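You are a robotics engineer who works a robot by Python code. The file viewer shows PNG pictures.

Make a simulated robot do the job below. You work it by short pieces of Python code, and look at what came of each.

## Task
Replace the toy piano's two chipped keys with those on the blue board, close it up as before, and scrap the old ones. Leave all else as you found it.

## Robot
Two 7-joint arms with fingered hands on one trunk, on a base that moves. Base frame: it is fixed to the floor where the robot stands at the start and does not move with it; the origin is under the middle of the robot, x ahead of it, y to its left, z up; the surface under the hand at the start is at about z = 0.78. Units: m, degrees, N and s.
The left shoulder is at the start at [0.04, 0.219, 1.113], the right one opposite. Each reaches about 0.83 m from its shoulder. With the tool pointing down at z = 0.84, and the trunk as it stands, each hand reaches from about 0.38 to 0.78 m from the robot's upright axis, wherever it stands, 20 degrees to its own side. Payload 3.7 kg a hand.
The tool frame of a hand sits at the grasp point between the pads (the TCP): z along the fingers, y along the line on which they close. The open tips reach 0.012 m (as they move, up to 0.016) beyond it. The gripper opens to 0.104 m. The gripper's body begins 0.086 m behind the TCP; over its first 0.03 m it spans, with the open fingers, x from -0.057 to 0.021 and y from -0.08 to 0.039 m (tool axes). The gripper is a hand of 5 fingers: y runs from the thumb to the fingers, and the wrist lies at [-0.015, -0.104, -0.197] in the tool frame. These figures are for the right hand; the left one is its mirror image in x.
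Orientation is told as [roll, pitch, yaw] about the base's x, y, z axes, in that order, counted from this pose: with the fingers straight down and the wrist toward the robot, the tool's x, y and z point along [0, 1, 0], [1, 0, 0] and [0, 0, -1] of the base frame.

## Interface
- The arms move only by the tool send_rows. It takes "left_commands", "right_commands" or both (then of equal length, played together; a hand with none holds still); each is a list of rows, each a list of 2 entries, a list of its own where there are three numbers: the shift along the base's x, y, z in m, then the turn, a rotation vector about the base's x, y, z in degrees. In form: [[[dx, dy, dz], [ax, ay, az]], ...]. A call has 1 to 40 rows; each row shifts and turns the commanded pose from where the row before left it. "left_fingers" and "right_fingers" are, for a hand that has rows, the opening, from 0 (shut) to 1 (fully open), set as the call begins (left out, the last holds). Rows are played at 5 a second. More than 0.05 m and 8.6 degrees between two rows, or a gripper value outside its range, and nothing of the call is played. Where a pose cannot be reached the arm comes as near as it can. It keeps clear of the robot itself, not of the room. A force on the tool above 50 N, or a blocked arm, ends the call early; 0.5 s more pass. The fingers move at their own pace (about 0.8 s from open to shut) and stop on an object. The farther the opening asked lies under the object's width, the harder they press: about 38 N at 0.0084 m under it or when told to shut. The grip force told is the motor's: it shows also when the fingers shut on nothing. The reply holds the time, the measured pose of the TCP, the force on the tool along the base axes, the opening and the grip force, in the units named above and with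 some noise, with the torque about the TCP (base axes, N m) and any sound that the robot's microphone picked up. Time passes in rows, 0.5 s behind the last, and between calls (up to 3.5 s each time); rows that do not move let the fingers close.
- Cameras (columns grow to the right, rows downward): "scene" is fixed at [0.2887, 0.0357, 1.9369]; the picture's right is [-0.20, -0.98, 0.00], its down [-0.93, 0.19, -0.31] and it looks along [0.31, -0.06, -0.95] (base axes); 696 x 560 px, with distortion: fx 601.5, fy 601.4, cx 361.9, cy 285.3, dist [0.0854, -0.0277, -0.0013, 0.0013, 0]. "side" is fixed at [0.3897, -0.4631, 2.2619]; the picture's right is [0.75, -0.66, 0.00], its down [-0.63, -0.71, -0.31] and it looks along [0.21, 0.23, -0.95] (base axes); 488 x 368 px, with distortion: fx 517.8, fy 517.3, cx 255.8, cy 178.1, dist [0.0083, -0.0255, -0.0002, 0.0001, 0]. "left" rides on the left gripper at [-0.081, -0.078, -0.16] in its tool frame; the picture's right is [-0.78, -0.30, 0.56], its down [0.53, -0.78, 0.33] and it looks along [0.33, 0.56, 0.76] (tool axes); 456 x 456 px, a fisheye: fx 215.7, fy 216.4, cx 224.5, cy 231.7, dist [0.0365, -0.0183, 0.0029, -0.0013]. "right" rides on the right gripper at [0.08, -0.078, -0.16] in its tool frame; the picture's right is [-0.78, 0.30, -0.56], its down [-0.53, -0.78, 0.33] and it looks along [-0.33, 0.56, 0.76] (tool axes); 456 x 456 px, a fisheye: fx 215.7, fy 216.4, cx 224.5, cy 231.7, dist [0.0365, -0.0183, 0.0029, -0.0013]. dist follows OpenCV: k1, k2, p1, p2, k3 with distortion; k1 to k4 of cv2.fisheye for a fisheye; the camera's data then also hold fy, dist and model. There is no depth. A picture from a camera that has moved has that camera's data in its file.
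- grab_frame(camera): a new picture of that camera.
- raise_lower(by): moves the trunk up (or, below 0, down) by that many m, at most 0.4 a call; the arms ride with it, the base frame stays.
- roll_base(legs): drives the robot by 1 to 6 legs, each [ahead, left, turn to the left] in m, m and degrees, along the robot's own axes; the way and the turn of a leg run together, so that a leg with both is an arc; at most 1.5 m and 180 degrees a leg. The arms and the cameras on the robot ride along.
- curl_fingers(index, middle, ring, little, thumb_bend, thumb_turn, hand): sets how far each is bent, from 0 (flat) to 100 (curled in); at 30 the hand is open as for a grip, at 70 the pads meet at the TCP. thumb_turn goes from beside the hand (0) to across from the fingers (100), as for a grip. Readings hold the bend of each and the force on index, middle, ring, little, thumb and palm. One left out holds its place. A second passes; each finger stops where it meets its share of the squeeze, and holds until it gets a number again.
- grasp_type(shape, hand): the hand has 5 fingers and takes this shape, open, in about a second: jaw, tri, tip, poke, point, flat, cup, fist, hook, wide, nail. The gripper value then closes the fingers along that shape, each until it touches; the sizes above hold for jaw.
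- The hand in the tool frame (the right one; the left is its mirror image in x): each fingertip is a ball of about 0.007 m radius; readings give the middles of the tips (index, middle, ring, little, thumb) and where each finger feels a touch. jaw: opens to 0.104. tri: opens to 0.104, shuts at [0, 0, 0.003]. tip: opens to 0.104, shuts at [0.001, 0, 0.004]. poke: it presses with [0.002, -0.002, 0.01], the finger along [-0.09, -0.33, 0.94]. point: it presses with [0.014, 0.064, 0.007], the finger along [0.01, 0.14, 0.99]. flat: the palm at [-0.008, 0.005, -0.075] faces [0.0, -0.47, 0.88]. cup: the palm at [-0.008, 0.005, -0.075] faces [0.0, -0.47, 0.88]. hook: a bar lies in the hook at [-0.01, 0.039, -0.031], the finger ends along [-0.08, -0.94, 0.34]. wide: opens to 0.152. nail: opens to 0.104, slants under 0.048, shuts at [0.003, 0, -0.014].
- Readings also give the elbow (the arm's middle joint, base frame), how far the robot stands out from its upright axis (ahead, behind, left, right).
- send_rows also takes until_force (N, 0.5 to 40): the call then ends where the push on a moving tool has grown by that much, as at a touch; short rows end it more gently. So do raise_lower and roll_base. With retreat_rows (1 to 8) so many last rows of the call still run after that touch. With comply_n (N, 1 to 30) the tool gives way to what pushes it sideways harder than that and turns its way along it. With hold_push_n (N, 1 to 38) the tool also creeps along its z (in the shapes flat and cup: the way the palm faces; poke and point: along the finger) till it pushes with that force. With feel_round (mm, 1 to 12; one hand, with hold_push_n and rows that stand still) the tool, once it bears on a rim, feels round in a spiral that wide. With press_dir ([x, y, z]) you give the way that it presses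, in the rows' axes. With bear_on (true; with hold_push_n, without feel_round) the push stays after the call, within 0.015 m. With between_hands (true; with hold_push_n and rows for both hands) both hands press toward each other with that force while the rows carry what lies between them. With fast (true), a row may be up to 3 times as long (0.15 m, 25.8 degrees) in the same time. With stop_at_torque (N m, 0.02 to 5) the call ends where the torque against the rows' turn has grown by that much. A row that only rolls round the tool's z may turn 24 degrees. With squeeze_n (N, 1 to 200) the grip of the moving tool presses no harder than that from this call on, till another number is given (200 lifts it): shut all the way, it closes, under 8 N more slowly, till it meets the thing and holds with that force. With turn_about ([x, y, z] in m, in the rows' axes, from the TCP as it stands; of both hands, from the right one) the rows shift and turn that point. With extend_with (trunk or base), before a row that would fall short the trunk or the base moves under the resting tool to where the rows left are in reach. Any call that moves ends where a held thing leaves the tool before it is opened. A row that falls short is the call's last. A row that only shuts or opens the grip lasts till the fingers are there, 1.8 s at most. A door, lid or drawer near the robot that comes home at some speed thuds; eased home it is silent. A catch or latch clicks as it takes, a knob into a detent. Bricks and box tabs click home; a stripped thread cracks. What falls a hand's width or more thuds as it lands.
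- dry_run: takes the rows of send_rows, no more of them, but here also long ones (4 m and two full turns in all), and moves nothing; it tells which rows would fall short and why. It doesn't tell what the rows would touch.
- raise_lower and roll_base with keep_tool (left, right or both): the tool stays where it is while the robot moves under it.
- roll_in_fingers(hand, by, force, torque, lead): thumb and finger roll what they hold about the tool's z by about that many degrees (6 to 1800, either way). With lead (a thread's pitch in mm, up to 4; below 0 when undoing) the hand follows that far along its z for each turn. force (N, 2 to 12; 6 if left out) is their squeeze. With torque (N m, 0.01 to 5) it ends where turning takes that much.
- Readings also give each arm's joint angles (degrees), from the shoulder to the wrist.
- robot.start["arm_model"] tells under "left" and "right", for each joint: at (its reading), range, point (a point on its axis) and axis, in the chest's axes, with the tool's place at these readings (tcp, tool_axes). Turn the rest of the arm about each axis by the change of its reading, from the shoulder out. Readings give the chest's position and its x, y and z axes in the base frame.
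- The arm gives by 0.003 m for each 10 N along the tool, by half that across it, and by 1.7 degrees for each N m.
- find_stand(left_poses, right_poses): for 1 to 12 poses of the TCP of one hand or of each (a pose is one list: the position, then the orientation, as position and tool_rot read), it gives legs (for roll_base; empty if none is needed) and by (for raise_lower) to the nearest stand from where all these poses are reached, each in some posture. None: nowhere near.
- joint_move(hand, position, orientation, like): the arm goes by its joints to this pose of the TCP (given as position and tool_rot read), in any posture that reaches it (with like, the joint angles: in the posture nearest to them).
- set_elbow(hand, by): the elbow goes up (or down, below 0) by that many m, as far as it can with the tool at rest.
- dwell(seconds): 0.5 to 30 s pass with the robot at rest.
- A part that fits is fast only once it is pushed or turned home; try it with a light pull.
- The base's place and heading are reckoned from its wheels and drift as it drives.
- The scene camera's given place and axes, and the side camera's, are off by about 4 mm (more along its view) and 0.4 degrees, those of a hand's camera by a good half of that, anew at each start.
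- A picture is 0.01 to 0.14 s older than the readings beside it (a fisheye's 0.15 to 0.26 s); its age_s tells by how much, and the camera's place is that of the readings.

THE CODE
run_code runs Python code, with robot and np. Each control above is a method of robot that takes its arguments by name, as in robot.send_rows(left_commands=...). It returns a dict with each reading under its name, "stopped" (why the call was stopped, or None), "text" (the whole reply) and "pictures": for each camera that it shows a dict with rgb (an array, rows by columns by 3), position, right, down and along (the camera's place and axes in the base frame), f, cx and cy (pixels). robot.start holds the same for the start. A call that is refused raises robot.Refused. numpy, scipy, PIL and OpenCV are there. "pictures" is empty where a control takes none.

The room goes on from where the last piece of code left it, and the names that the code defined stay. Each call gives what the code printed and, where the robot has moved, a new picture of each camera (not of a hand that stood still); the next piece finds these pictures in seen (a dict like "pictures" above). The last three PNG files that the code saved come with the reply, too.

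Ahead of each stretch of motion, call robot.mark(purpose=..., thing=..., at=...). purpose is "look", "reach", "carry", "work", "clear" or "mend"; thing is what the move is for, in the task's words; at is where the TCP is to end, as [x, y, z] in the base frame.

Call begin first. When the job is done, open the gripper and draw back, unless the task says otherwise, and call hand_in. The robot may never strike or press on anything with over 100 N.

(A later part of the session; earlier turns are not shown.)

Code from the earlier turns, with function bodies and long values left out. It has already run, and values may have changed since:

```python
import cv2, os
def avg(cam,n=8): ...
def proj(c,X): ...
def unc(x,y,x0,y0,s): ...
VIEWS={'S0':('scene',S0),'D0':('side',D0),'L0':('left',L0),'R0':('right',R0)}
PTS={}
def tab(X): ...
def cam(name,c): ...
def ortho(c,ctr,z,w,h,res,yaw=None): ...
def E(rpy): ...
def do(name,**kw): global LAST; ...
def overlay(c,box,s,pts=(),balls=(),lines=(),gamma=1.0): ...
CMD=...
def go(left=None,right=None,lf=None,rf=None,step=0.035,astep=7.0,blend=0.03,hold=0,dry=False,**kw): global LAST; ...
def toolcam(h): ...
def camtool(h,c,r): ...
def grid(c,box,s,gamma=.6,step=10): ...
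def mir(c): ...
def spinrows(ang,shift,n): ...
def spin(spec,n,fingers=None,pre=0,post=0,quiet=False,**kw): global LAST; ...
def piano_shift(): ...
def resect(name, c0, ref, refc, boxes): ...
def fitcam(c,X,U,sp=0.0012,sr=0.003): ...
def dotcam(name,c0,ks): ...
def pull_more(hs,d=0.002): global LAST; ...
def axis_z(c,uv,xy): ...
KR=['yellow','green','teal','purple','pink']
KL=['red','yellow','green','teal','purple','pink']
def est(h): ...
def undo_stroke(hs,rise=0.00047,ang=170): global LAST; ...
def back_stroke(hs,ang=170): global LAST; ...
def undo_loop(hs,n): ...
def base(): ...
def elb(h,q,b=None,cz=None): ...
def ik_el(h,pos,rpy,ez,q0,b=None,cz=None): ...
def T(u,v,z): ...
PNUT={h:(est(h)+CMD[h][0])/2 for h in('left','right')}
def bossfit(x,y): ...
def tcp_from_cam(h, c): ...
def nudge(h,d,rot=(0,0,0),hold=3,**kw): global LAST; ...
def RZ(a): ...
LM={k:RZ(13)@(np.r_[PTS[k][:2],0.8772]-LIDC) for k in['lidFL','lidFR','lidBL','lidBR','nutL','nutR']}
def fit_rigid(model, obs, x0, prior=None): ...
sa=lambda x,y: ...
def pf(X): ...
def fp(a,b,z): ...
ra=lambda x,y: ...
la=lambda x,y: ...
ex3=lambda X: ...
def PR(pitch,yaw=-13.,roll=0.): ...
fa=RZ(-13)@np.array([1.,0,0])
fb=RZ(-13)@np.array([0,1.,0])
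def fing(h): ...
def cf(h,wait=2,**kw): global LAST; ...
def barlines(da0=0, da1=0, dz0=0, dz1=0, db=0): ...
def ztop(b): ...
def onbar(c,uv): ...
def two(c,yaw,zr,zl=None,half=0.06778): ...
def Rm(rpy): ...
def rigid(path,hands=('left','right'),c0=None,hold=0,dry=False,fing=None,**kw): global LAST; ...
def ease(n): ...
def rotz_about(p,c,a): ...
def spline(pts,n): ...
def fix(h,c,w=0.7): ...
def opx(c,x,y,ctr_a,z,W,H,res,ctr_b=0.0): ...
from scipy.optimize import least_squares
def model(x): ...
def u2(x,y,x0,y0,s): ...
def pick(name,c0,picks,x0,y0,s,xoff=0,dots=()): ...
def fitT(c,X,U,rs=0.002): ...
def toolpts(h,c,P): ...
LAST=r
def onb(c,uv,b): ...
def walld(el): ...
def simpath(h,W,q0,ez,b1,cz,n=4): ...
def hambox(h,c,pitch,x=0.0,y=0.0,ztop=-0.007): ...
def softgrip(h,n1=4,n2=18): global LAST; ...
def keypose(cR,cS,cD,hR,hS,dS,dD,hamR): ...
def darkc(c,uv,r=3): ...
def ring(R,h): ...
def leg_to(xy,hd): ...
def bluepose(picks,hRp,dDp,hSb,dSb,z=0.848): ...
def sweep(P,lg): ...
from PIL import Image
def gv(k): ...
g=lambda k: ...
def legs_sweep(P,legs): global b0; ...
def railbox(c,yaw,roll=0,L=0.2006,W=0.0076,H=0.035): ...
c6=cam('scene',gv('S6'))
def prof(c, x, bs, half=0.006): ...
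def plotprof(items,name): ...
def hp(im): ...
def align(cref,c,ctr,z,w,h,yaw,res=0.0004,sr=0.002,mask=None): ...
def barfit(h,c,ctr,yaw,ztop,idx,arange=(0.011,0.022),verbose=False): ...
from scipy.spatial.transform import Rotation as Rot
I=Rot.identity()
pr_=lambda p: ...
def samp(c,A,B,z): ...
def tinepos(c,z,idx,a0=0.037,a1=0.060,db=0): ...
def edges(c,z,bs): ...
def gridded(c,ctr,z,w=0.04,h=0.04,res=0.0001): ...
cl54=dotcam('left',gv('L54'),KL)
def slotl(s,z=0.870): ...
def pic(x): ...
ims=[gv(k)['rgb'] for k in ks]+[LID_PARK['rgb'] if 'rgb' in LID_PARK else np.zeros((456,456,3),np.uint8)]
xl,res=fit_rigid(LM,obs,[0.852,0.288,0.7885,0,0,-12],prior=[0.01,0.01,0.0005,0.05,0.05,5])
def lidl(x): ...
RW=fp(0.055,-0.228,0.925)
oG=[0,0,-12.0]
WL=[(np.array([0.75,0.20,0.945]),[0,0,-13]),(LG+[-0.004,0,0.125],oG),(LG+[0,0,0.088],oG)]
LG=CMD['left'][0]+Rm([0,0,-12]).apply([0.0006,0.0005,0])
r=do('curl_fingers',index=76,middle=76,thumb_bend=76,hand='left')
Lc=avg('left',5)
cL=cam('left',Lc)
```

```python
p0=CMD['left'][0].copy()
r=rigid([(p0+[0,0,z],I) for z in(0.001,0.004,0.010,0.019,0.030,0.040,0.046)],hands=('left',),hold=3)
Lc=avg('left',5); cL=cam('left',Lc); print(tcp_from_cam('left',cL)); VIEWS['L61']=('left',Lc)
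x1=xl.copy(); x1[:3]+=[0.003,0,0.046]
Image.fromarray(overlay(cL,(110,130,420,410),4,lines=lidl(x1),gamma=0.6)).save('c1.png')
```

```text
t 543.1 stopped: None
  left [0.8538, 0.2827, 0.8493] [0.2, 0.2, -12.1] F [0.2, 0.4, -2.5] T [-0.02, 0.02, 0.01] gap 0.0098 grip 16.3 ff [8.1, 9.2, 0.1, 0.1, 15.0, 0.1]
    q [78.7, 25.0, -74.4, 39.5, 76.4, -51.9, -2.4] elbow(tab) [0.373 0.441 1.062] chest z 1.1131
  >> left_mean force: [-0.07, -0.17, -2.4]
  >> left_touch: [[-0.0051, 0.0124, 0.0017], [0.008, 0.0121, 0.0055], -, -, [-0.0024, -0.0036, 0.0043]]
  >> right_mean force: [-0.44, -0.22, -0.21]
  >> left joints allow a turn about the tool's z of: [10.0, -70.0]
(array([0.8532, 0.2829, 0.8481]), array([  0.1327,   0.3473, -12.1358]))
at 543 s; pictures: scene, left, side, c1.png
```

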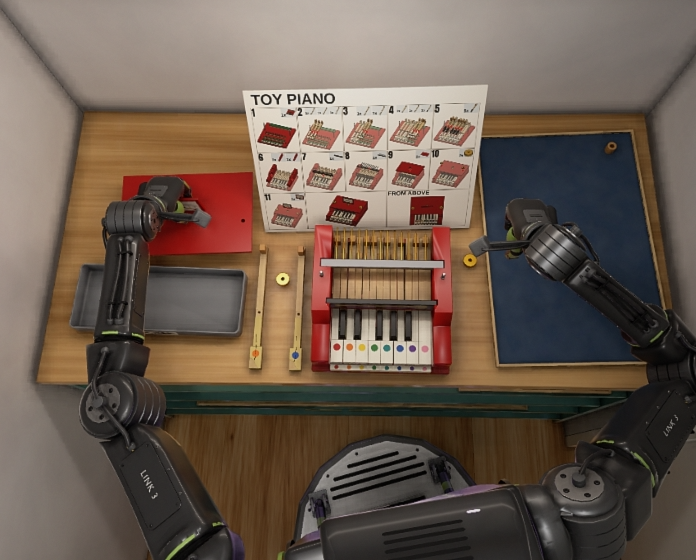

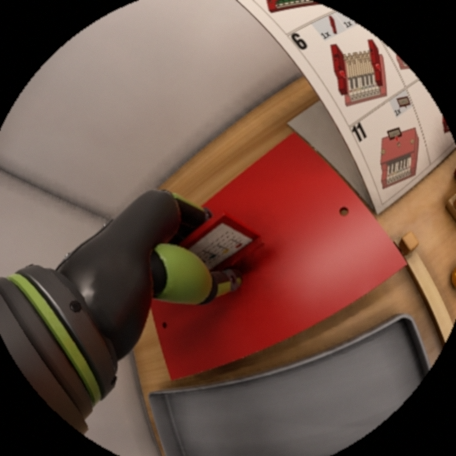

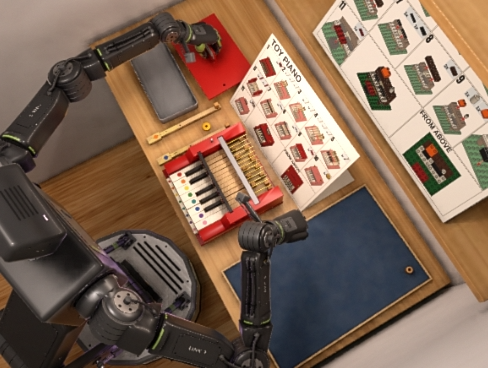

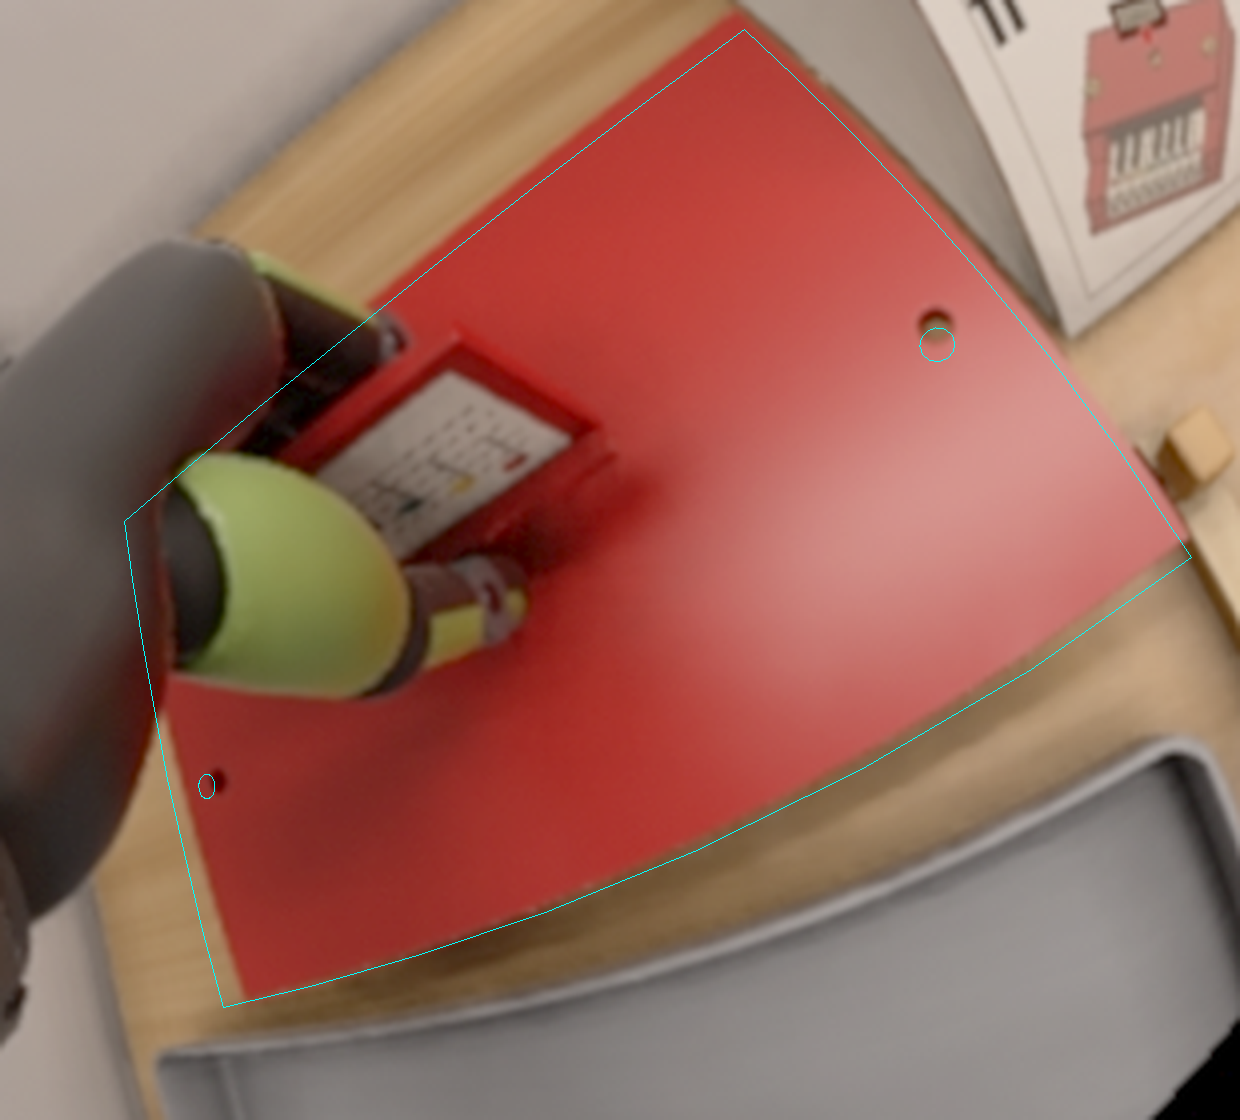

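```python
S9=avg('scene',6); cS=cam('scene',S9); D9=avg('side',6); cD=cam('side',D9)
def edgefit(cams,x0,excl=None,verbose=True,prior=(0.01,0.01,0.01,5,5,5)):
    # fit lid pose to its red outline and hole centres
    x=np.array(x0,float); K=['lidFL','lidFR','lidBR','lidBL']
    for it,rng in enumerate((7,4,3)):
        R=E(x[3:]); O=[]
        for c,sides in cams:
            rgb=c['rgb'].astype(np.float32); red=(rgb[...,0]-rgb[...,1])/(rgb[...,0]+rgb[...,1]+20)
            for si,(t0,t1) in sides:
                A,B=LM[K[si]],LM[K[(si+1)%4]]
                for t in np.linspace(t0,t1,12):
                    m=A+(B-A)*t; P=x[:3]+R.apply(m); u=proj(c,P)[0]; d=proj(c,P+R.apply(B-A)*0.01)[0]-u; d/=np.linalg.norm(d); n=np.array([-d[1],d[0]])
                    if n@(u-proj(c,x[:3])[0])<0: n=-n
                    s=np.arange(-rng,rng+.01,0.25); uv=(u+np.outer(s,n))[None]+np.array([-2,-1,0,1,2])[:,None,None]*d
                    y=cv2.remap(red,uv[...,0].astype(np.float32),uv[...,1].astype(np.float32),cv2.INTER_LINEAR).mean(0); gq=-np.gradient(y)
                    if gq.max()<0.008: continue
                    w=np.clip(gq-0.5*gq.max(),0,None); O.append((c,m,u+n*(w*s).sum()/w.sum(),n))
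        def f(z):
            R=E(z[3:]); return np.r_[[(proj(c,z[:3]+R.apply(m))[0]-u)@n/0.4 for c,m,u,n in O],(z-x0)/np.array(prior)]
        s=least_squares(f,x,x_scale=[1e-3]*3+[0.5]*3,loss='soft_l1'); x=s.x
    if verbose: print(len(O),'rms px',round(float(np.sqrt(np.mean(s.fun[:-6]**2)))*0.4,2),np.round(x,4))
    return x
obs=[(cL,'lidBR',unc(738,11,110,130,4)),(cL,'lidFR',unc(1188,539,110,130,4)),(cL,'lidFL',unc(246,995,110,130,4)),(cL,'nutR',unc(935,325,110,130,4)),(cL,'nutL',unc(218,780,110,130,4))]
x1,res=fit_rigid(LM,obs,x1,prior=[0.01,0.01,0.01,5,5,5]); print(np.round(x1,4),res)
x2=edgefit([(cL,[(0,(0.05,0.95)),(1,(0.05,0.95)),(2,(0.05,0.45)),(3,(0.62,0.95))])],x1)
x0_=edgefit([(cam('left',gv('L59')),[(0,(0.05,0.95)),(1,(0.05,0.95)),(2,(0.05,0.45)),(3,(0.62,0.95))])],xl)
Image.fromarray(overlay(cS,(110,160,270,265),7,lines=lidl(x2),gamma=0.7)).save('c1.png')
p,o=tcp_from_cam('left',cL); print('lid in hand',Rm(o).inv().apply(x2[:3]-p)*1e3,(Rm(o).inv()*E(x2[3:])).as_euler('xyz',degrees=True))
```

```text
[  0.8586   0.2825   0.8337  -1.0049  -2.3344 -10.3975] [-0.4 -0.1  0.  -0.2 -0.3  0.2  0.2  0.8  0.4 -0.6]
48 rms px 0.44 [  0.8575   0.2813   0.8348  -0.8026  -2.4115 -10.0568]
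48 rms px 0.16 [  0.8538   0.2828   0.7897   0.1034  -0.0518 -10.9372]
lid in hand [  4.5821  -0.6591 -13.3077] [-0.948  -2.7537  2.086 ]
at 543 s; pictures: c1.png
```

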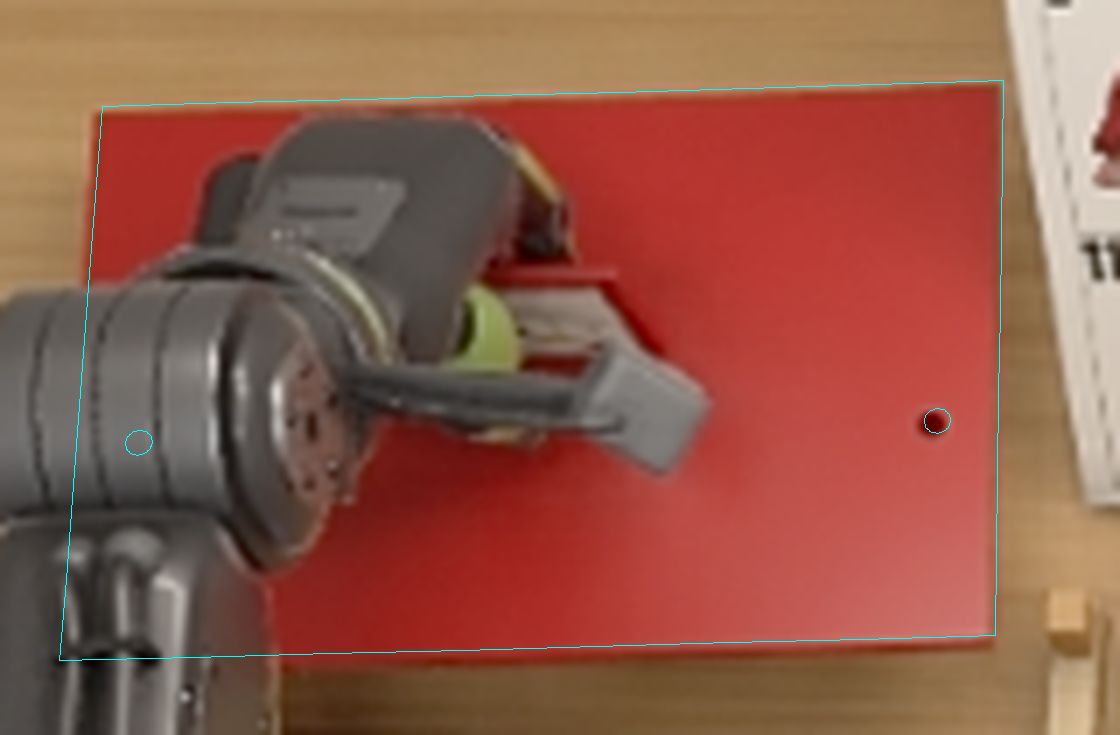

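```python
Rrel=Rm(o).inv()*E(x2[3:]); prel=Rm(o).inv().apply(x2[:3]-p)
Rt=Rm([0,0,-13])*Rrel.inv(); pt=fp(0.0155,0,0.9075)-Rt.apply(prel)
off=np.array([0.0008*fa+0.0015*fb+[0,0,-0.0005]])[0]
p0=CMD['left'][0].copy(); R0=Rm(CMD['left'][1]); dq=(Rt*(Rm(o)).inv()).as_rotvec(degrees=True); print(dq,pt)
tg=pt-off
pts=[np.r_[p0,0],np.r_[T(0.755,0.459,0.90),0.1],np.r_[T(0.67,0.44,0.942),0.5],np.r_[T(0.652,0.25,0.942),0.9],np.r_[tg[0],tg[1],0.945,1],np.r_[tg,1]]
P=spline(pts,26); path=[(q[:3],Rot.from_rotvec(dq*q[3],degrees=True)) for q in P]
print(np.round([tab(q[:3]) for q in P],3)[::2])
r=rigid(path,hands=('left',),dry=True)
if 'every row' in r['text']:
    r=rigid(path,hands=('left',),hold=3)
    Lc=avg('left',6); Rc0=avg('right',6); S9=avg('scene',8); D9=avg('side',6); VIEWS['L62']=('left',Lc); VIEWS['R62']=('right',Rc0)
```

```text
[ 1.2684  2.2027 -2.9259] [ 0.6535 -0.0674  0.921 ]
[[0.773 0.458 0.851]
 [0.766 0.458 0.866]
 [0.75  0.455 0.89 ]
 [0.721 0.443 0.914]
 [0.688 0.413 0.931]
 [0.669 0.365 0.939]
 [0.66  0.31  0.942]
 [0.656 0.254 0.943]
 [0.654 0.201 0.943]
 [0.653 0.153 0.943]
 [0.652 0.113 0.94 ]
 [0.652 0.085 0.934]
 [0.652 0.073 0.924]]
every row is in reach
left fingertips at the last pose, as now bent (base frame): [[0.665, -0.08, 0.919], [0.669, -0.061, 0.92], [0.688, -0.049, 0.92], [0.694, -0.035, 0.933], [0.643, -0.068, 0.918]]
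t 549.5 stopped: None
  left [0.6521, -0.0684, 0.9212] [0.8, 2.4, -14.8] F [-0.1, 0.7, -3.0] T [0.05, 0.04, 0.0] gap 0.0095 grip 16.2 ff [8.7, 9.3, 0.0, 0.0, 14.5, 0.0]
    q [87.2, 6.9, -84.9, 90.8, 55.3, -81.1, 66.6] elbow(tab) [0.427 0.353 1.103] chest z 1.1149
  >> left_mean force: [0.09, -0.12, -2.5]
  >> left_touch: [[-0.0049, 0.0128, 0.0016], [0.0079, 0.0115, 0.0038], -, -, [-0.0018, -0.0027, 0.004]]
  >> right_mean force: [-0.1, 0.14, 0.01]
  >> left joints allow a turn about the tool's z of: [120.0, -80.0]
at 550 s; pictures: scene, left, side
```

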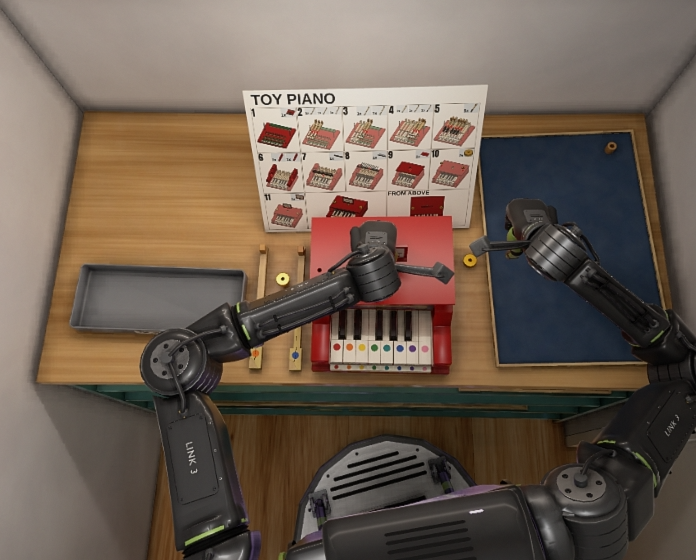

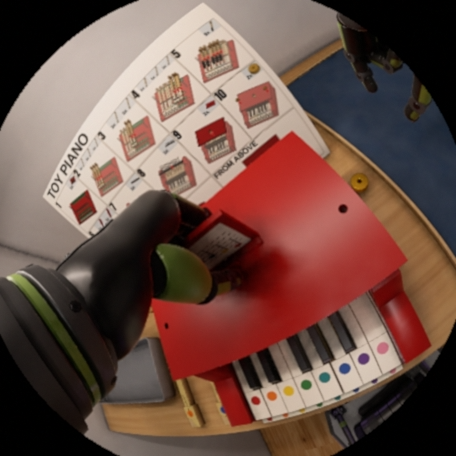

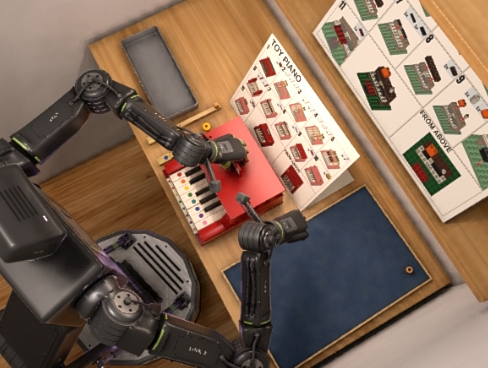

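```python
cL=dotcam('left',Lc,KL); cS=cam('scene',S9); cD=cam('side',D9); cR=cam('right',Rc0); print(cL['rms'],tcp_from_cam('left',cL))
xt=np.r_[fp(0.0155,0,0.9075),0,0,-13]
eL=[(0,(0.05,0.95)),(1,(0.05,0.95)),(2,(0.05,0.45)),(3,(0.62,0.95))]
def showlid(x,name='c1.png'):
    a=overlay(cL,(140,120,420,390),2.8,lines=lidl(x),gamma=0.7); b=overlay(cS,(300,205,465,315),4.75,lines=lidl(x),gamma=0.7); c=overlay(cR,(0,150,200,343),3.92,lines=lidl(x),gamma=0.7); d=overlay(cD,(195,110,295,230),6.3,lines=lidl(x),gamma=0.7)
    W=1570; im=np.zeros((756+760,W,3),np.uint8); im[:a.shape[0],:a.shape[1]]=a; im[:c.shape[0],784:784+c.shape[1]]=c[:756]; im[760:760+b.shape[0],:b.shape[1]]=b; im[760:760+d.shape[0],790:790+d.shape[1]]=d[:756]; Image.fromarray(im).save(name)
showlid(xt)
```

```text
0.14108233156167055 (array([ 0.6526, -0.0673,  0.9209]), array([  0.9094,   2.414 , -14.7426]))
at 550 s; pictures: c1.png
```

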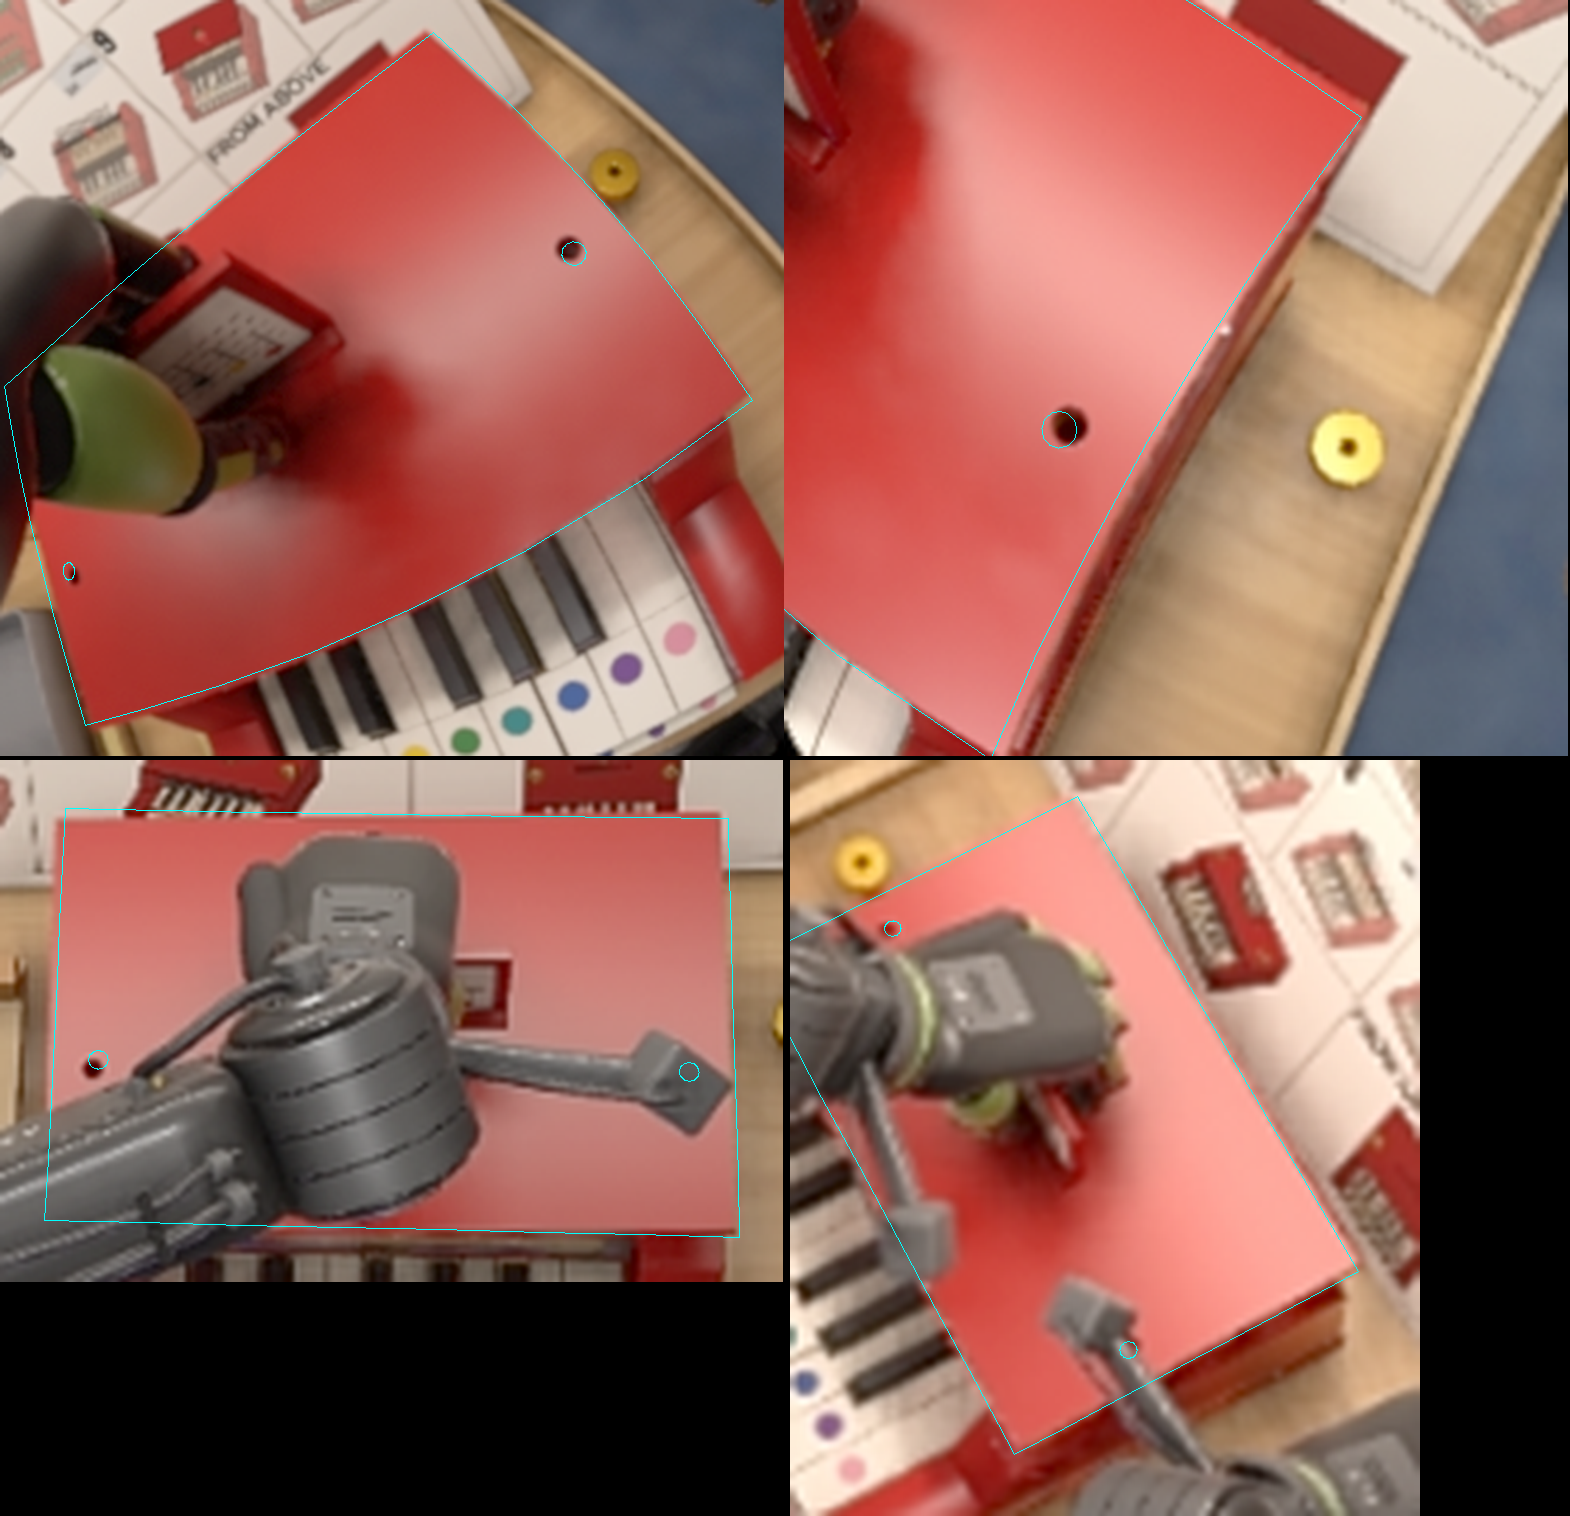

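```python
def holec(c,X,rad=0.0065):
    X=np.array(X,float)
    for it in range(4):
        im,back=ortho(c,X,X[2],2.6*rad,2.6*rad,0.0002); im=im.astype(float); H,W=im.shape[:2]
        jj,ii=np.meshgrid(np.arange(W),np.arange(H)); rr=np.hypot(jj-(W-1)/2,ii-(H-1)/2)*0.0002
        bg=np.median(im[(rr>rad*.95)&(rr<rad*1.2)],axis=0); d=np.linalg.norm(im-bg,axis=2)*(rr<rad)
        m=np.percentile(d[rr<rad*0.6],60); w=np.clip((d/m-0.35)/0.3,0,1)
        X=back((w*jj).sum()/w.sum(),(w*ii).sum()/w.sum())
    return X
eS=[(0,(0.5,0.8)),(1,(0.05,0.3)),(1,(0.6,0.95)),(2,(0.17,0.35)),(2,(0.9,0.98)),(3,(0.05,0.7))]
eD=[(1,(0.6,0.95)),(2,(0.05,0.95)),(0,(0.75,0.95)),(3,(0.05,0.6))]
xa=edgefit([(cL,eL)],xt); xb=edgefit([(cL,eL),(cS,eS)],xa); xc=edgefit([(cL,eL),(cS,eS),(cD,eD)],xb)
def holes(x): return [np.round(pf(x[:3]+E(x[3:]).apply(LM[k]))*1e3,1) for k in('nutL','nutR')]
for x in(xa,xb,xc): print(holes(x))
x=xc; HL=x[:3]+E(x[3:]).apply(LM['nutL']); HR=x[:3]+E(x[3:]).apply(LM['nutR'])
print('direct L: hand',np.round(pf(holec(cL,HL))*1e3,1),'scene',np.round(pf(holec(cS,HL))*1e3,1),'side',np.round(pf(holec(cD,HL))*1e3,1))
print('direct R: hand',np.round(pf(holec(cL,HR))*1e3,1),'right cam',np.round(pf(holec(cR,HR))*1e3,1))
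print('nut by right cam',np.round(pf(holec(cR,np.r_[PNUT[:2],0.7935],0.005))*1e3,1),'left cam',np.round(pf(holec(cL,np.r_[PNUT[:2],0.7935],0.005))*1e3,1),'scene',np.round(pf(holec(cS,np.r_[PNUT[:2],0.7935],0.005))*1e3,1))
showlid(xc)
# studs as the same cameras see them
for lab,c in(('L58',dotcam('left',gv('L58'),KL)),('R58',dotcam('right',gv('R58'),KR)),('S6',c6)):
    print(lab,[np.round(proj(c,PTS[k])[0],1) for k in('studL','studR')])
ims=[overlay(c,(int(u[0])-12,int(u[1])-12,int(u[0])+13,int(u[1])+13),12,pts=[PTS[k],PTS[k]-[0,0,0.018]]) for c in(dotcam('left',gv('L58'),KL),cl54,c6) for k in('studL','studR') for u in [proj(c,PTS[k])[0]]]
Image.fromarray(np.concatenate([np.concatenate(ims[0::2],1),np.concatenate(ims[1::2],1)],0)).save('c2.png')
```

```text
40 rms px 0.74 [  0.657   -0.0679   0.9079  -0.7765   0.4762 -12.0986]
110 rms px 0.82 [  0.6557  -0.0669   0.9085  -1.0132  -0.2396 -12.115 ]
160 rms px 1.14 [  0.6563  -0.0679   0.9073   0.0596  -0.6625 -11.7507]
[array([ -2.3, 112.1, 906.5]), array([   1.6, -110.7,  909.5])]
[array([ -3.8, 112.8, 906.5]), array([  -0. , -110. ,  910.4])]
[array([ -3.7, 111.8, 907.3]), array([   1.5, -111. ,  907. ])]
direct L: hand [ -3.  109.5 907.3] scene [ -3.8 113.5 907.3] side [ -4.7 111.6 907.3]
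direct R: hand [   2.8 -111.1  907. ] right cam [   2.  -112.7  907. ]
Traceback (most recent call last):
  File "code209", line 18, in <module>
    print('nut by right cam',np.round(pf(holec(cR,np.r_[PNUT[:2],0.7935],0.005))*1e3,1),'left cam',np.round(pf(holec(cL,np.r_[PNUT[:2],0.7935],0.005))*1e3,1),'scene',np.round(pf(holec(cS,np.r_[PNUT[:2],0.7935],0.005))*1e3,1))
                                                        ~~~~^^^^
KeyError: slice(None, 2, None)
at 550 s; pictures: none, as the robot has not moved
```

```python
print(PNUT)
pts_=[(cL,'lidBR'),(cL,'lidFR'),(cL,'lidFL'),(cS,'lidBL'),(cS,'lidBR'),(cS,'lidFR'),(cD,'lidBL'),(cD,'lidBR'),(cR,'lidBR')]
ims=[];org=[]
for c,k in pts_:
    X=xc[:3]+E(xc[3:]).apply(LM[k]); u=proj(c,X)[0]; x0,y0=int(u[0])-10,int(u[1])-10; org.append((x0,y0)); ims.append(overlay(c,(x0,y0,x0+20,y0+20),16,gamma=0.8))
print(org)
Image.fromarray(np.concatenate([np.concatenate(ims[i:i+3],1) for i in(0,3,6)],0)).save('c1.png')
ims=[overlay(c,(int(u[0])-12,int(u[1])-12,int(u[0])+13,int(u[1])+13),12,pts=[PTS[k],PTS[k]-[0,0,0.018]]) for c in(dotcam('left',gv('L58'),KL),cl54,c6) for k in('studL','studR') for u in [proj(c,PTS[k])[0]]]
Image.fromarray(np.concatenate([np.concatenate(ims[0::2],1),np.concatenate(ims[1::2],1)],0)).save('c2.png')
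```

```text
{'left': array([0.7035, 0.1233, 0.7948]), 'right': array([ 0.6663, -0.2472,  0.7946])}
[(281, 121), (397, 250), (162, 371), (301, 206), (441, 205), (445, 294), (228, 105), (274, 179), (135, 166)]
at 550 s; pictures: c1.png, c2.png
```

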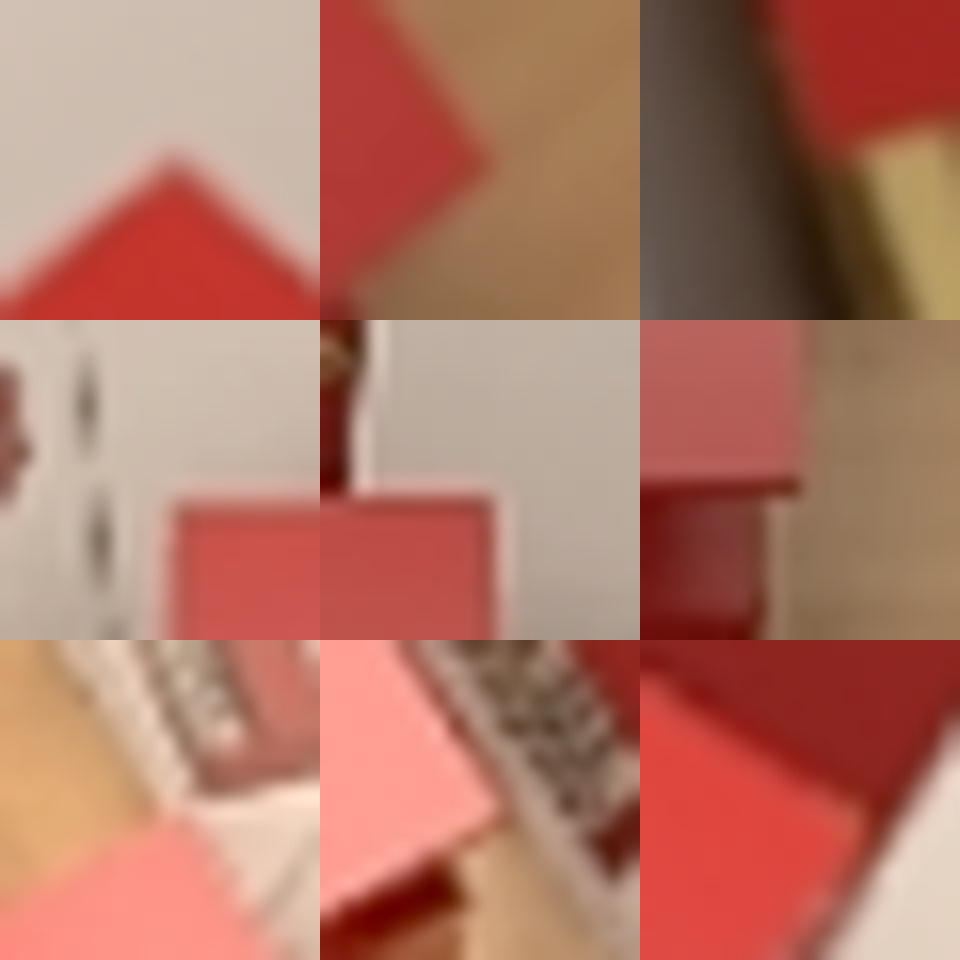

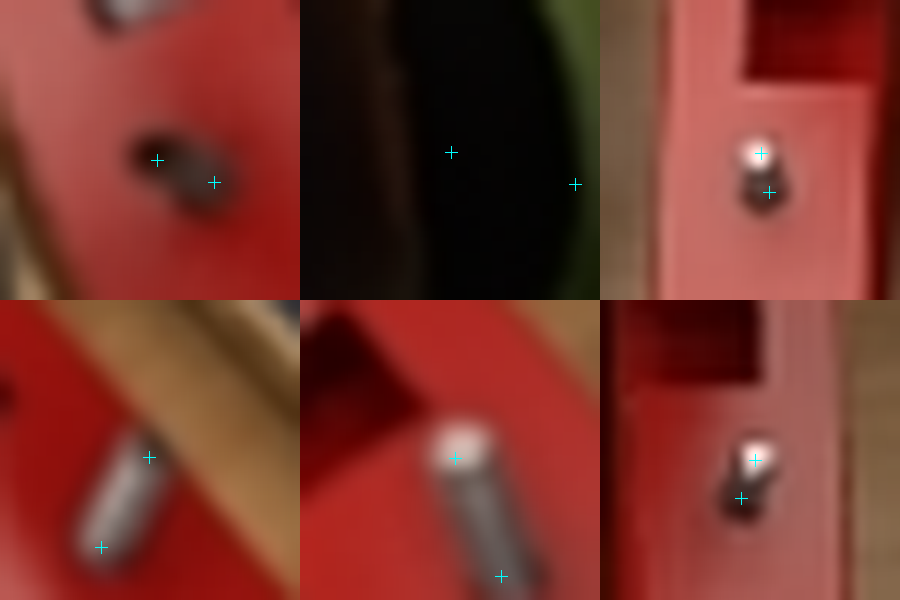

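```python
pk=[(175,150),(172,163),(183,168),(168,178),(178,174),(165,162),(178,170),(186,168),(230,172)]
obs=[(c,k,unc(x,y,*o_,16)) for (c,k),(x,y),o_ in zip(pts_,pk,org)][:8]
obs+=[(c,k,proj(c,holec(c,X))[0]) for c,k,X in((cL,'nutL',HL),(cL,'nutR',HR),(cS,'nutL',HL),(cD,'nutL',HL))]
x3,res=fit_rigid(LM,obs,xc,prior=[0.01,0.01,0.01,5,5,5]); print(np.round(x3,4),res.reshape(-1,2).tolist(),holes(x3))
x4,res=fit_rigid(LM,[o_ for o_ in obs if o_[0] is cL],xc,prior=[0.01,0.01,0.01,5,5,5]); print(np.round(x4,4),res.reshape(-1,2).tolist(),holes(x4))
nz=np.r_[PNUT['right'][:2],0.7935]
print('nut by right cam',np.round(pf(holec(cR,nz,0.004))*1e3,1),'left cam',np.round(pf(holec(cL,nz,0.004))*1e3,1),'scene',np.round(pf(holec(cS,nz,0.004))*1e3,1))
HR=x3[:3]+E(x3[3:]).apply(LM['nutR']); print('R hole by right cam',np.round(pf(holec(cR,HR))*1e3,1))
p,o=tcp_from_cam('left',cL); print('lid in hand',Rm(o).inv().apply(x3[:3]-p)*1e3,(Rm(o).inv()*E(x3[3:])).as_euler('xyz',degrees=True))
```

```text
[  0.657   -0.0676   0.9075  -0.9418  -0.5891 -11.8531] [[-1.1, 0.3], [0.3, 0.0], [0.2, -0.4], [0.8, 0.0], [-0.2, -0.2], [0.8, 0.1], [0.2, 0.1], [-0.2, 0.1], [-0.4, 0.6], [-0.1, 0.2], [0.8, -0.2], [0.5, -0.3]] [array([ -2.9, 112.3, 905.6]), array([   1.9, -110.5,  909.2])]
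[  0.6572  -0.068    0.9073  -0.8691  -0.5182 -11.9774] [[-0.5, 0.3], [0.3, -0.1], [0.1, -0.9], [-0.3, 0.1], [0.2, 0.1]] [array([ -2.3, 112. , 905.5]), array([   2. , -110.8,  908.8])]
nut by right cam [  64.4 -171.5  793.5] left cam [  64.3 -174.2  793.5] scene [  64.6 -175.7  793.5]
R hole by right cam [   1.7 -113.1  909.2]
lid in hand [  4.9496   0.5892 -13.2078] [-1.973  -2.9537  2.9406]
at 550 s; pictures: none, as the robot has not moved
```

```python
def lidmove(x,ztop,da=0.0,db=0.0001,yaw=-13.1,rows=(0.35,0.7,0.92,1.0),**kw):
    Q=Rm([0,0,yaw])*E(x[3:]).inv(); mid=x[:3]+E(x[3:]).apply((LM['nutL']+LM['nutR'])/2); tg=fp(da,db,ztop); rv=Q.as_rotvec()
    path=[(mid+(tg-mid)*[min(1,s*1.3),min(1,s*1.3),s],Rot.from_rotvec(rv*min(1,s*1.3))) for s in rows]
    print('move',np.round((pf(tg)-pf(mid))*1e3,1),np.round(np.degrees(rv),2))
    return rigid(path,hands=('left',),c0=mid,hold=3,**kw)
xm=(x3+x4)/2
r=lidmove(xm,0.898,until_force=2)
Lc=avg('left',6); Rc0=avg('right',6); S9=avg('scene',8); D9=avg('side',6)
cL=dotcam('left',Lc,KL); cS=cam('scene',S9); cD=cam('side',D9); cR=cam('right',Rc0)
p,o=tcp_from_cam('left',cL); Rrel=Rm([-1.95,-2.92,2.88]); xe=np.r_[p+Rm(o).apply([0.005,0.0004,-0.0133]),(Rm(o)*Rrel).as_euler('xyz',degrees=True)]; print(np.round(xe,4),holes(xe))
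HL=xe[:3]+E(xe[3:]).apply(LM['nutL']); HR=xe[:3]+E(xe[3:]).apply(LM['nutR'])
print('direct L: hand',np.round(pf(holec(cL,HL))*1e3,1),'scene',np.round(pf(holec(cS,HL))*1e3,1),'side',np.round(pf(holec(cD,HL))*1e3,1))
print('direct R: hand',np.round(pf(holec(cL,HR))*1e3,1),'right cam',np.round(pf(holec(cR,HR))*1e3,1))
ims=[]
for c,X,k in((cL,HL,'studL'),(cS,HL,'studL'),(cL,HR,'studR'),(cR,HR,'studR')):
    u=proj(c,X)[0]; ims.append(overlay(c,(int(u[0])-10,int(u[1])-10,int(u[0])+11,int(u[1])+11),18,pts=[PTS[k]],lines=lidl(xe)[1:],gamma=0.6))
Image.fromarray(np.concatenate(ims,1)).save('c2.png'); showlid(xe)
```

```text
move [ 0.3 -0.6 -9.3] [ 1.    0.34 -1.18]
t 551.1 stopped: None
  left [0.6524, -0.0699, 0.9114] [1.9, 3.1, -16.0] F [0.7, 0.4, -2.4] T [0.04, 0.02, -0.01] gap 0.0095 grip 16.9 ff [8.8, 9.4, 0.0, 0.1, 14.5, 0.0]
    q [86.6, 6.2, -85.6, 89.6, 55.1, -80.5, 64.9] elbow(tab) [0.426 0.351 1.094] chest z 1.1149
  >> left_mean force: [0.09, -0.18, -2.36]
  >> left_touch: [[-0.0049, 0.0126, 0.0021], [0.0079, 0.012, 0.0053], -, -, [-0.0019, -0.0034, 0.004]]
  >> right_mean force: [0.17, -0.39, 0.05]
  >> left joints allow a turn about the tool's z of: [110.0, -80.0]
[  0.6579  -0.0688   0.8976   0.1457   0.0324 -13.2494] [array([  1. , 111.8, 897.9]), array([   0.3, -111.1,  897.3])]
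direct L: hand [  1.4 112.1 897.9] scene [  1.  113.6 897.9] side [  0.7 112.9 897.9]
direct R: hand [   0.6 -110.8  897.3] right cam [   0.1 -113.6  897.3]
at 551 s; pictures: scene, left, side, c2.png, c1.png
```

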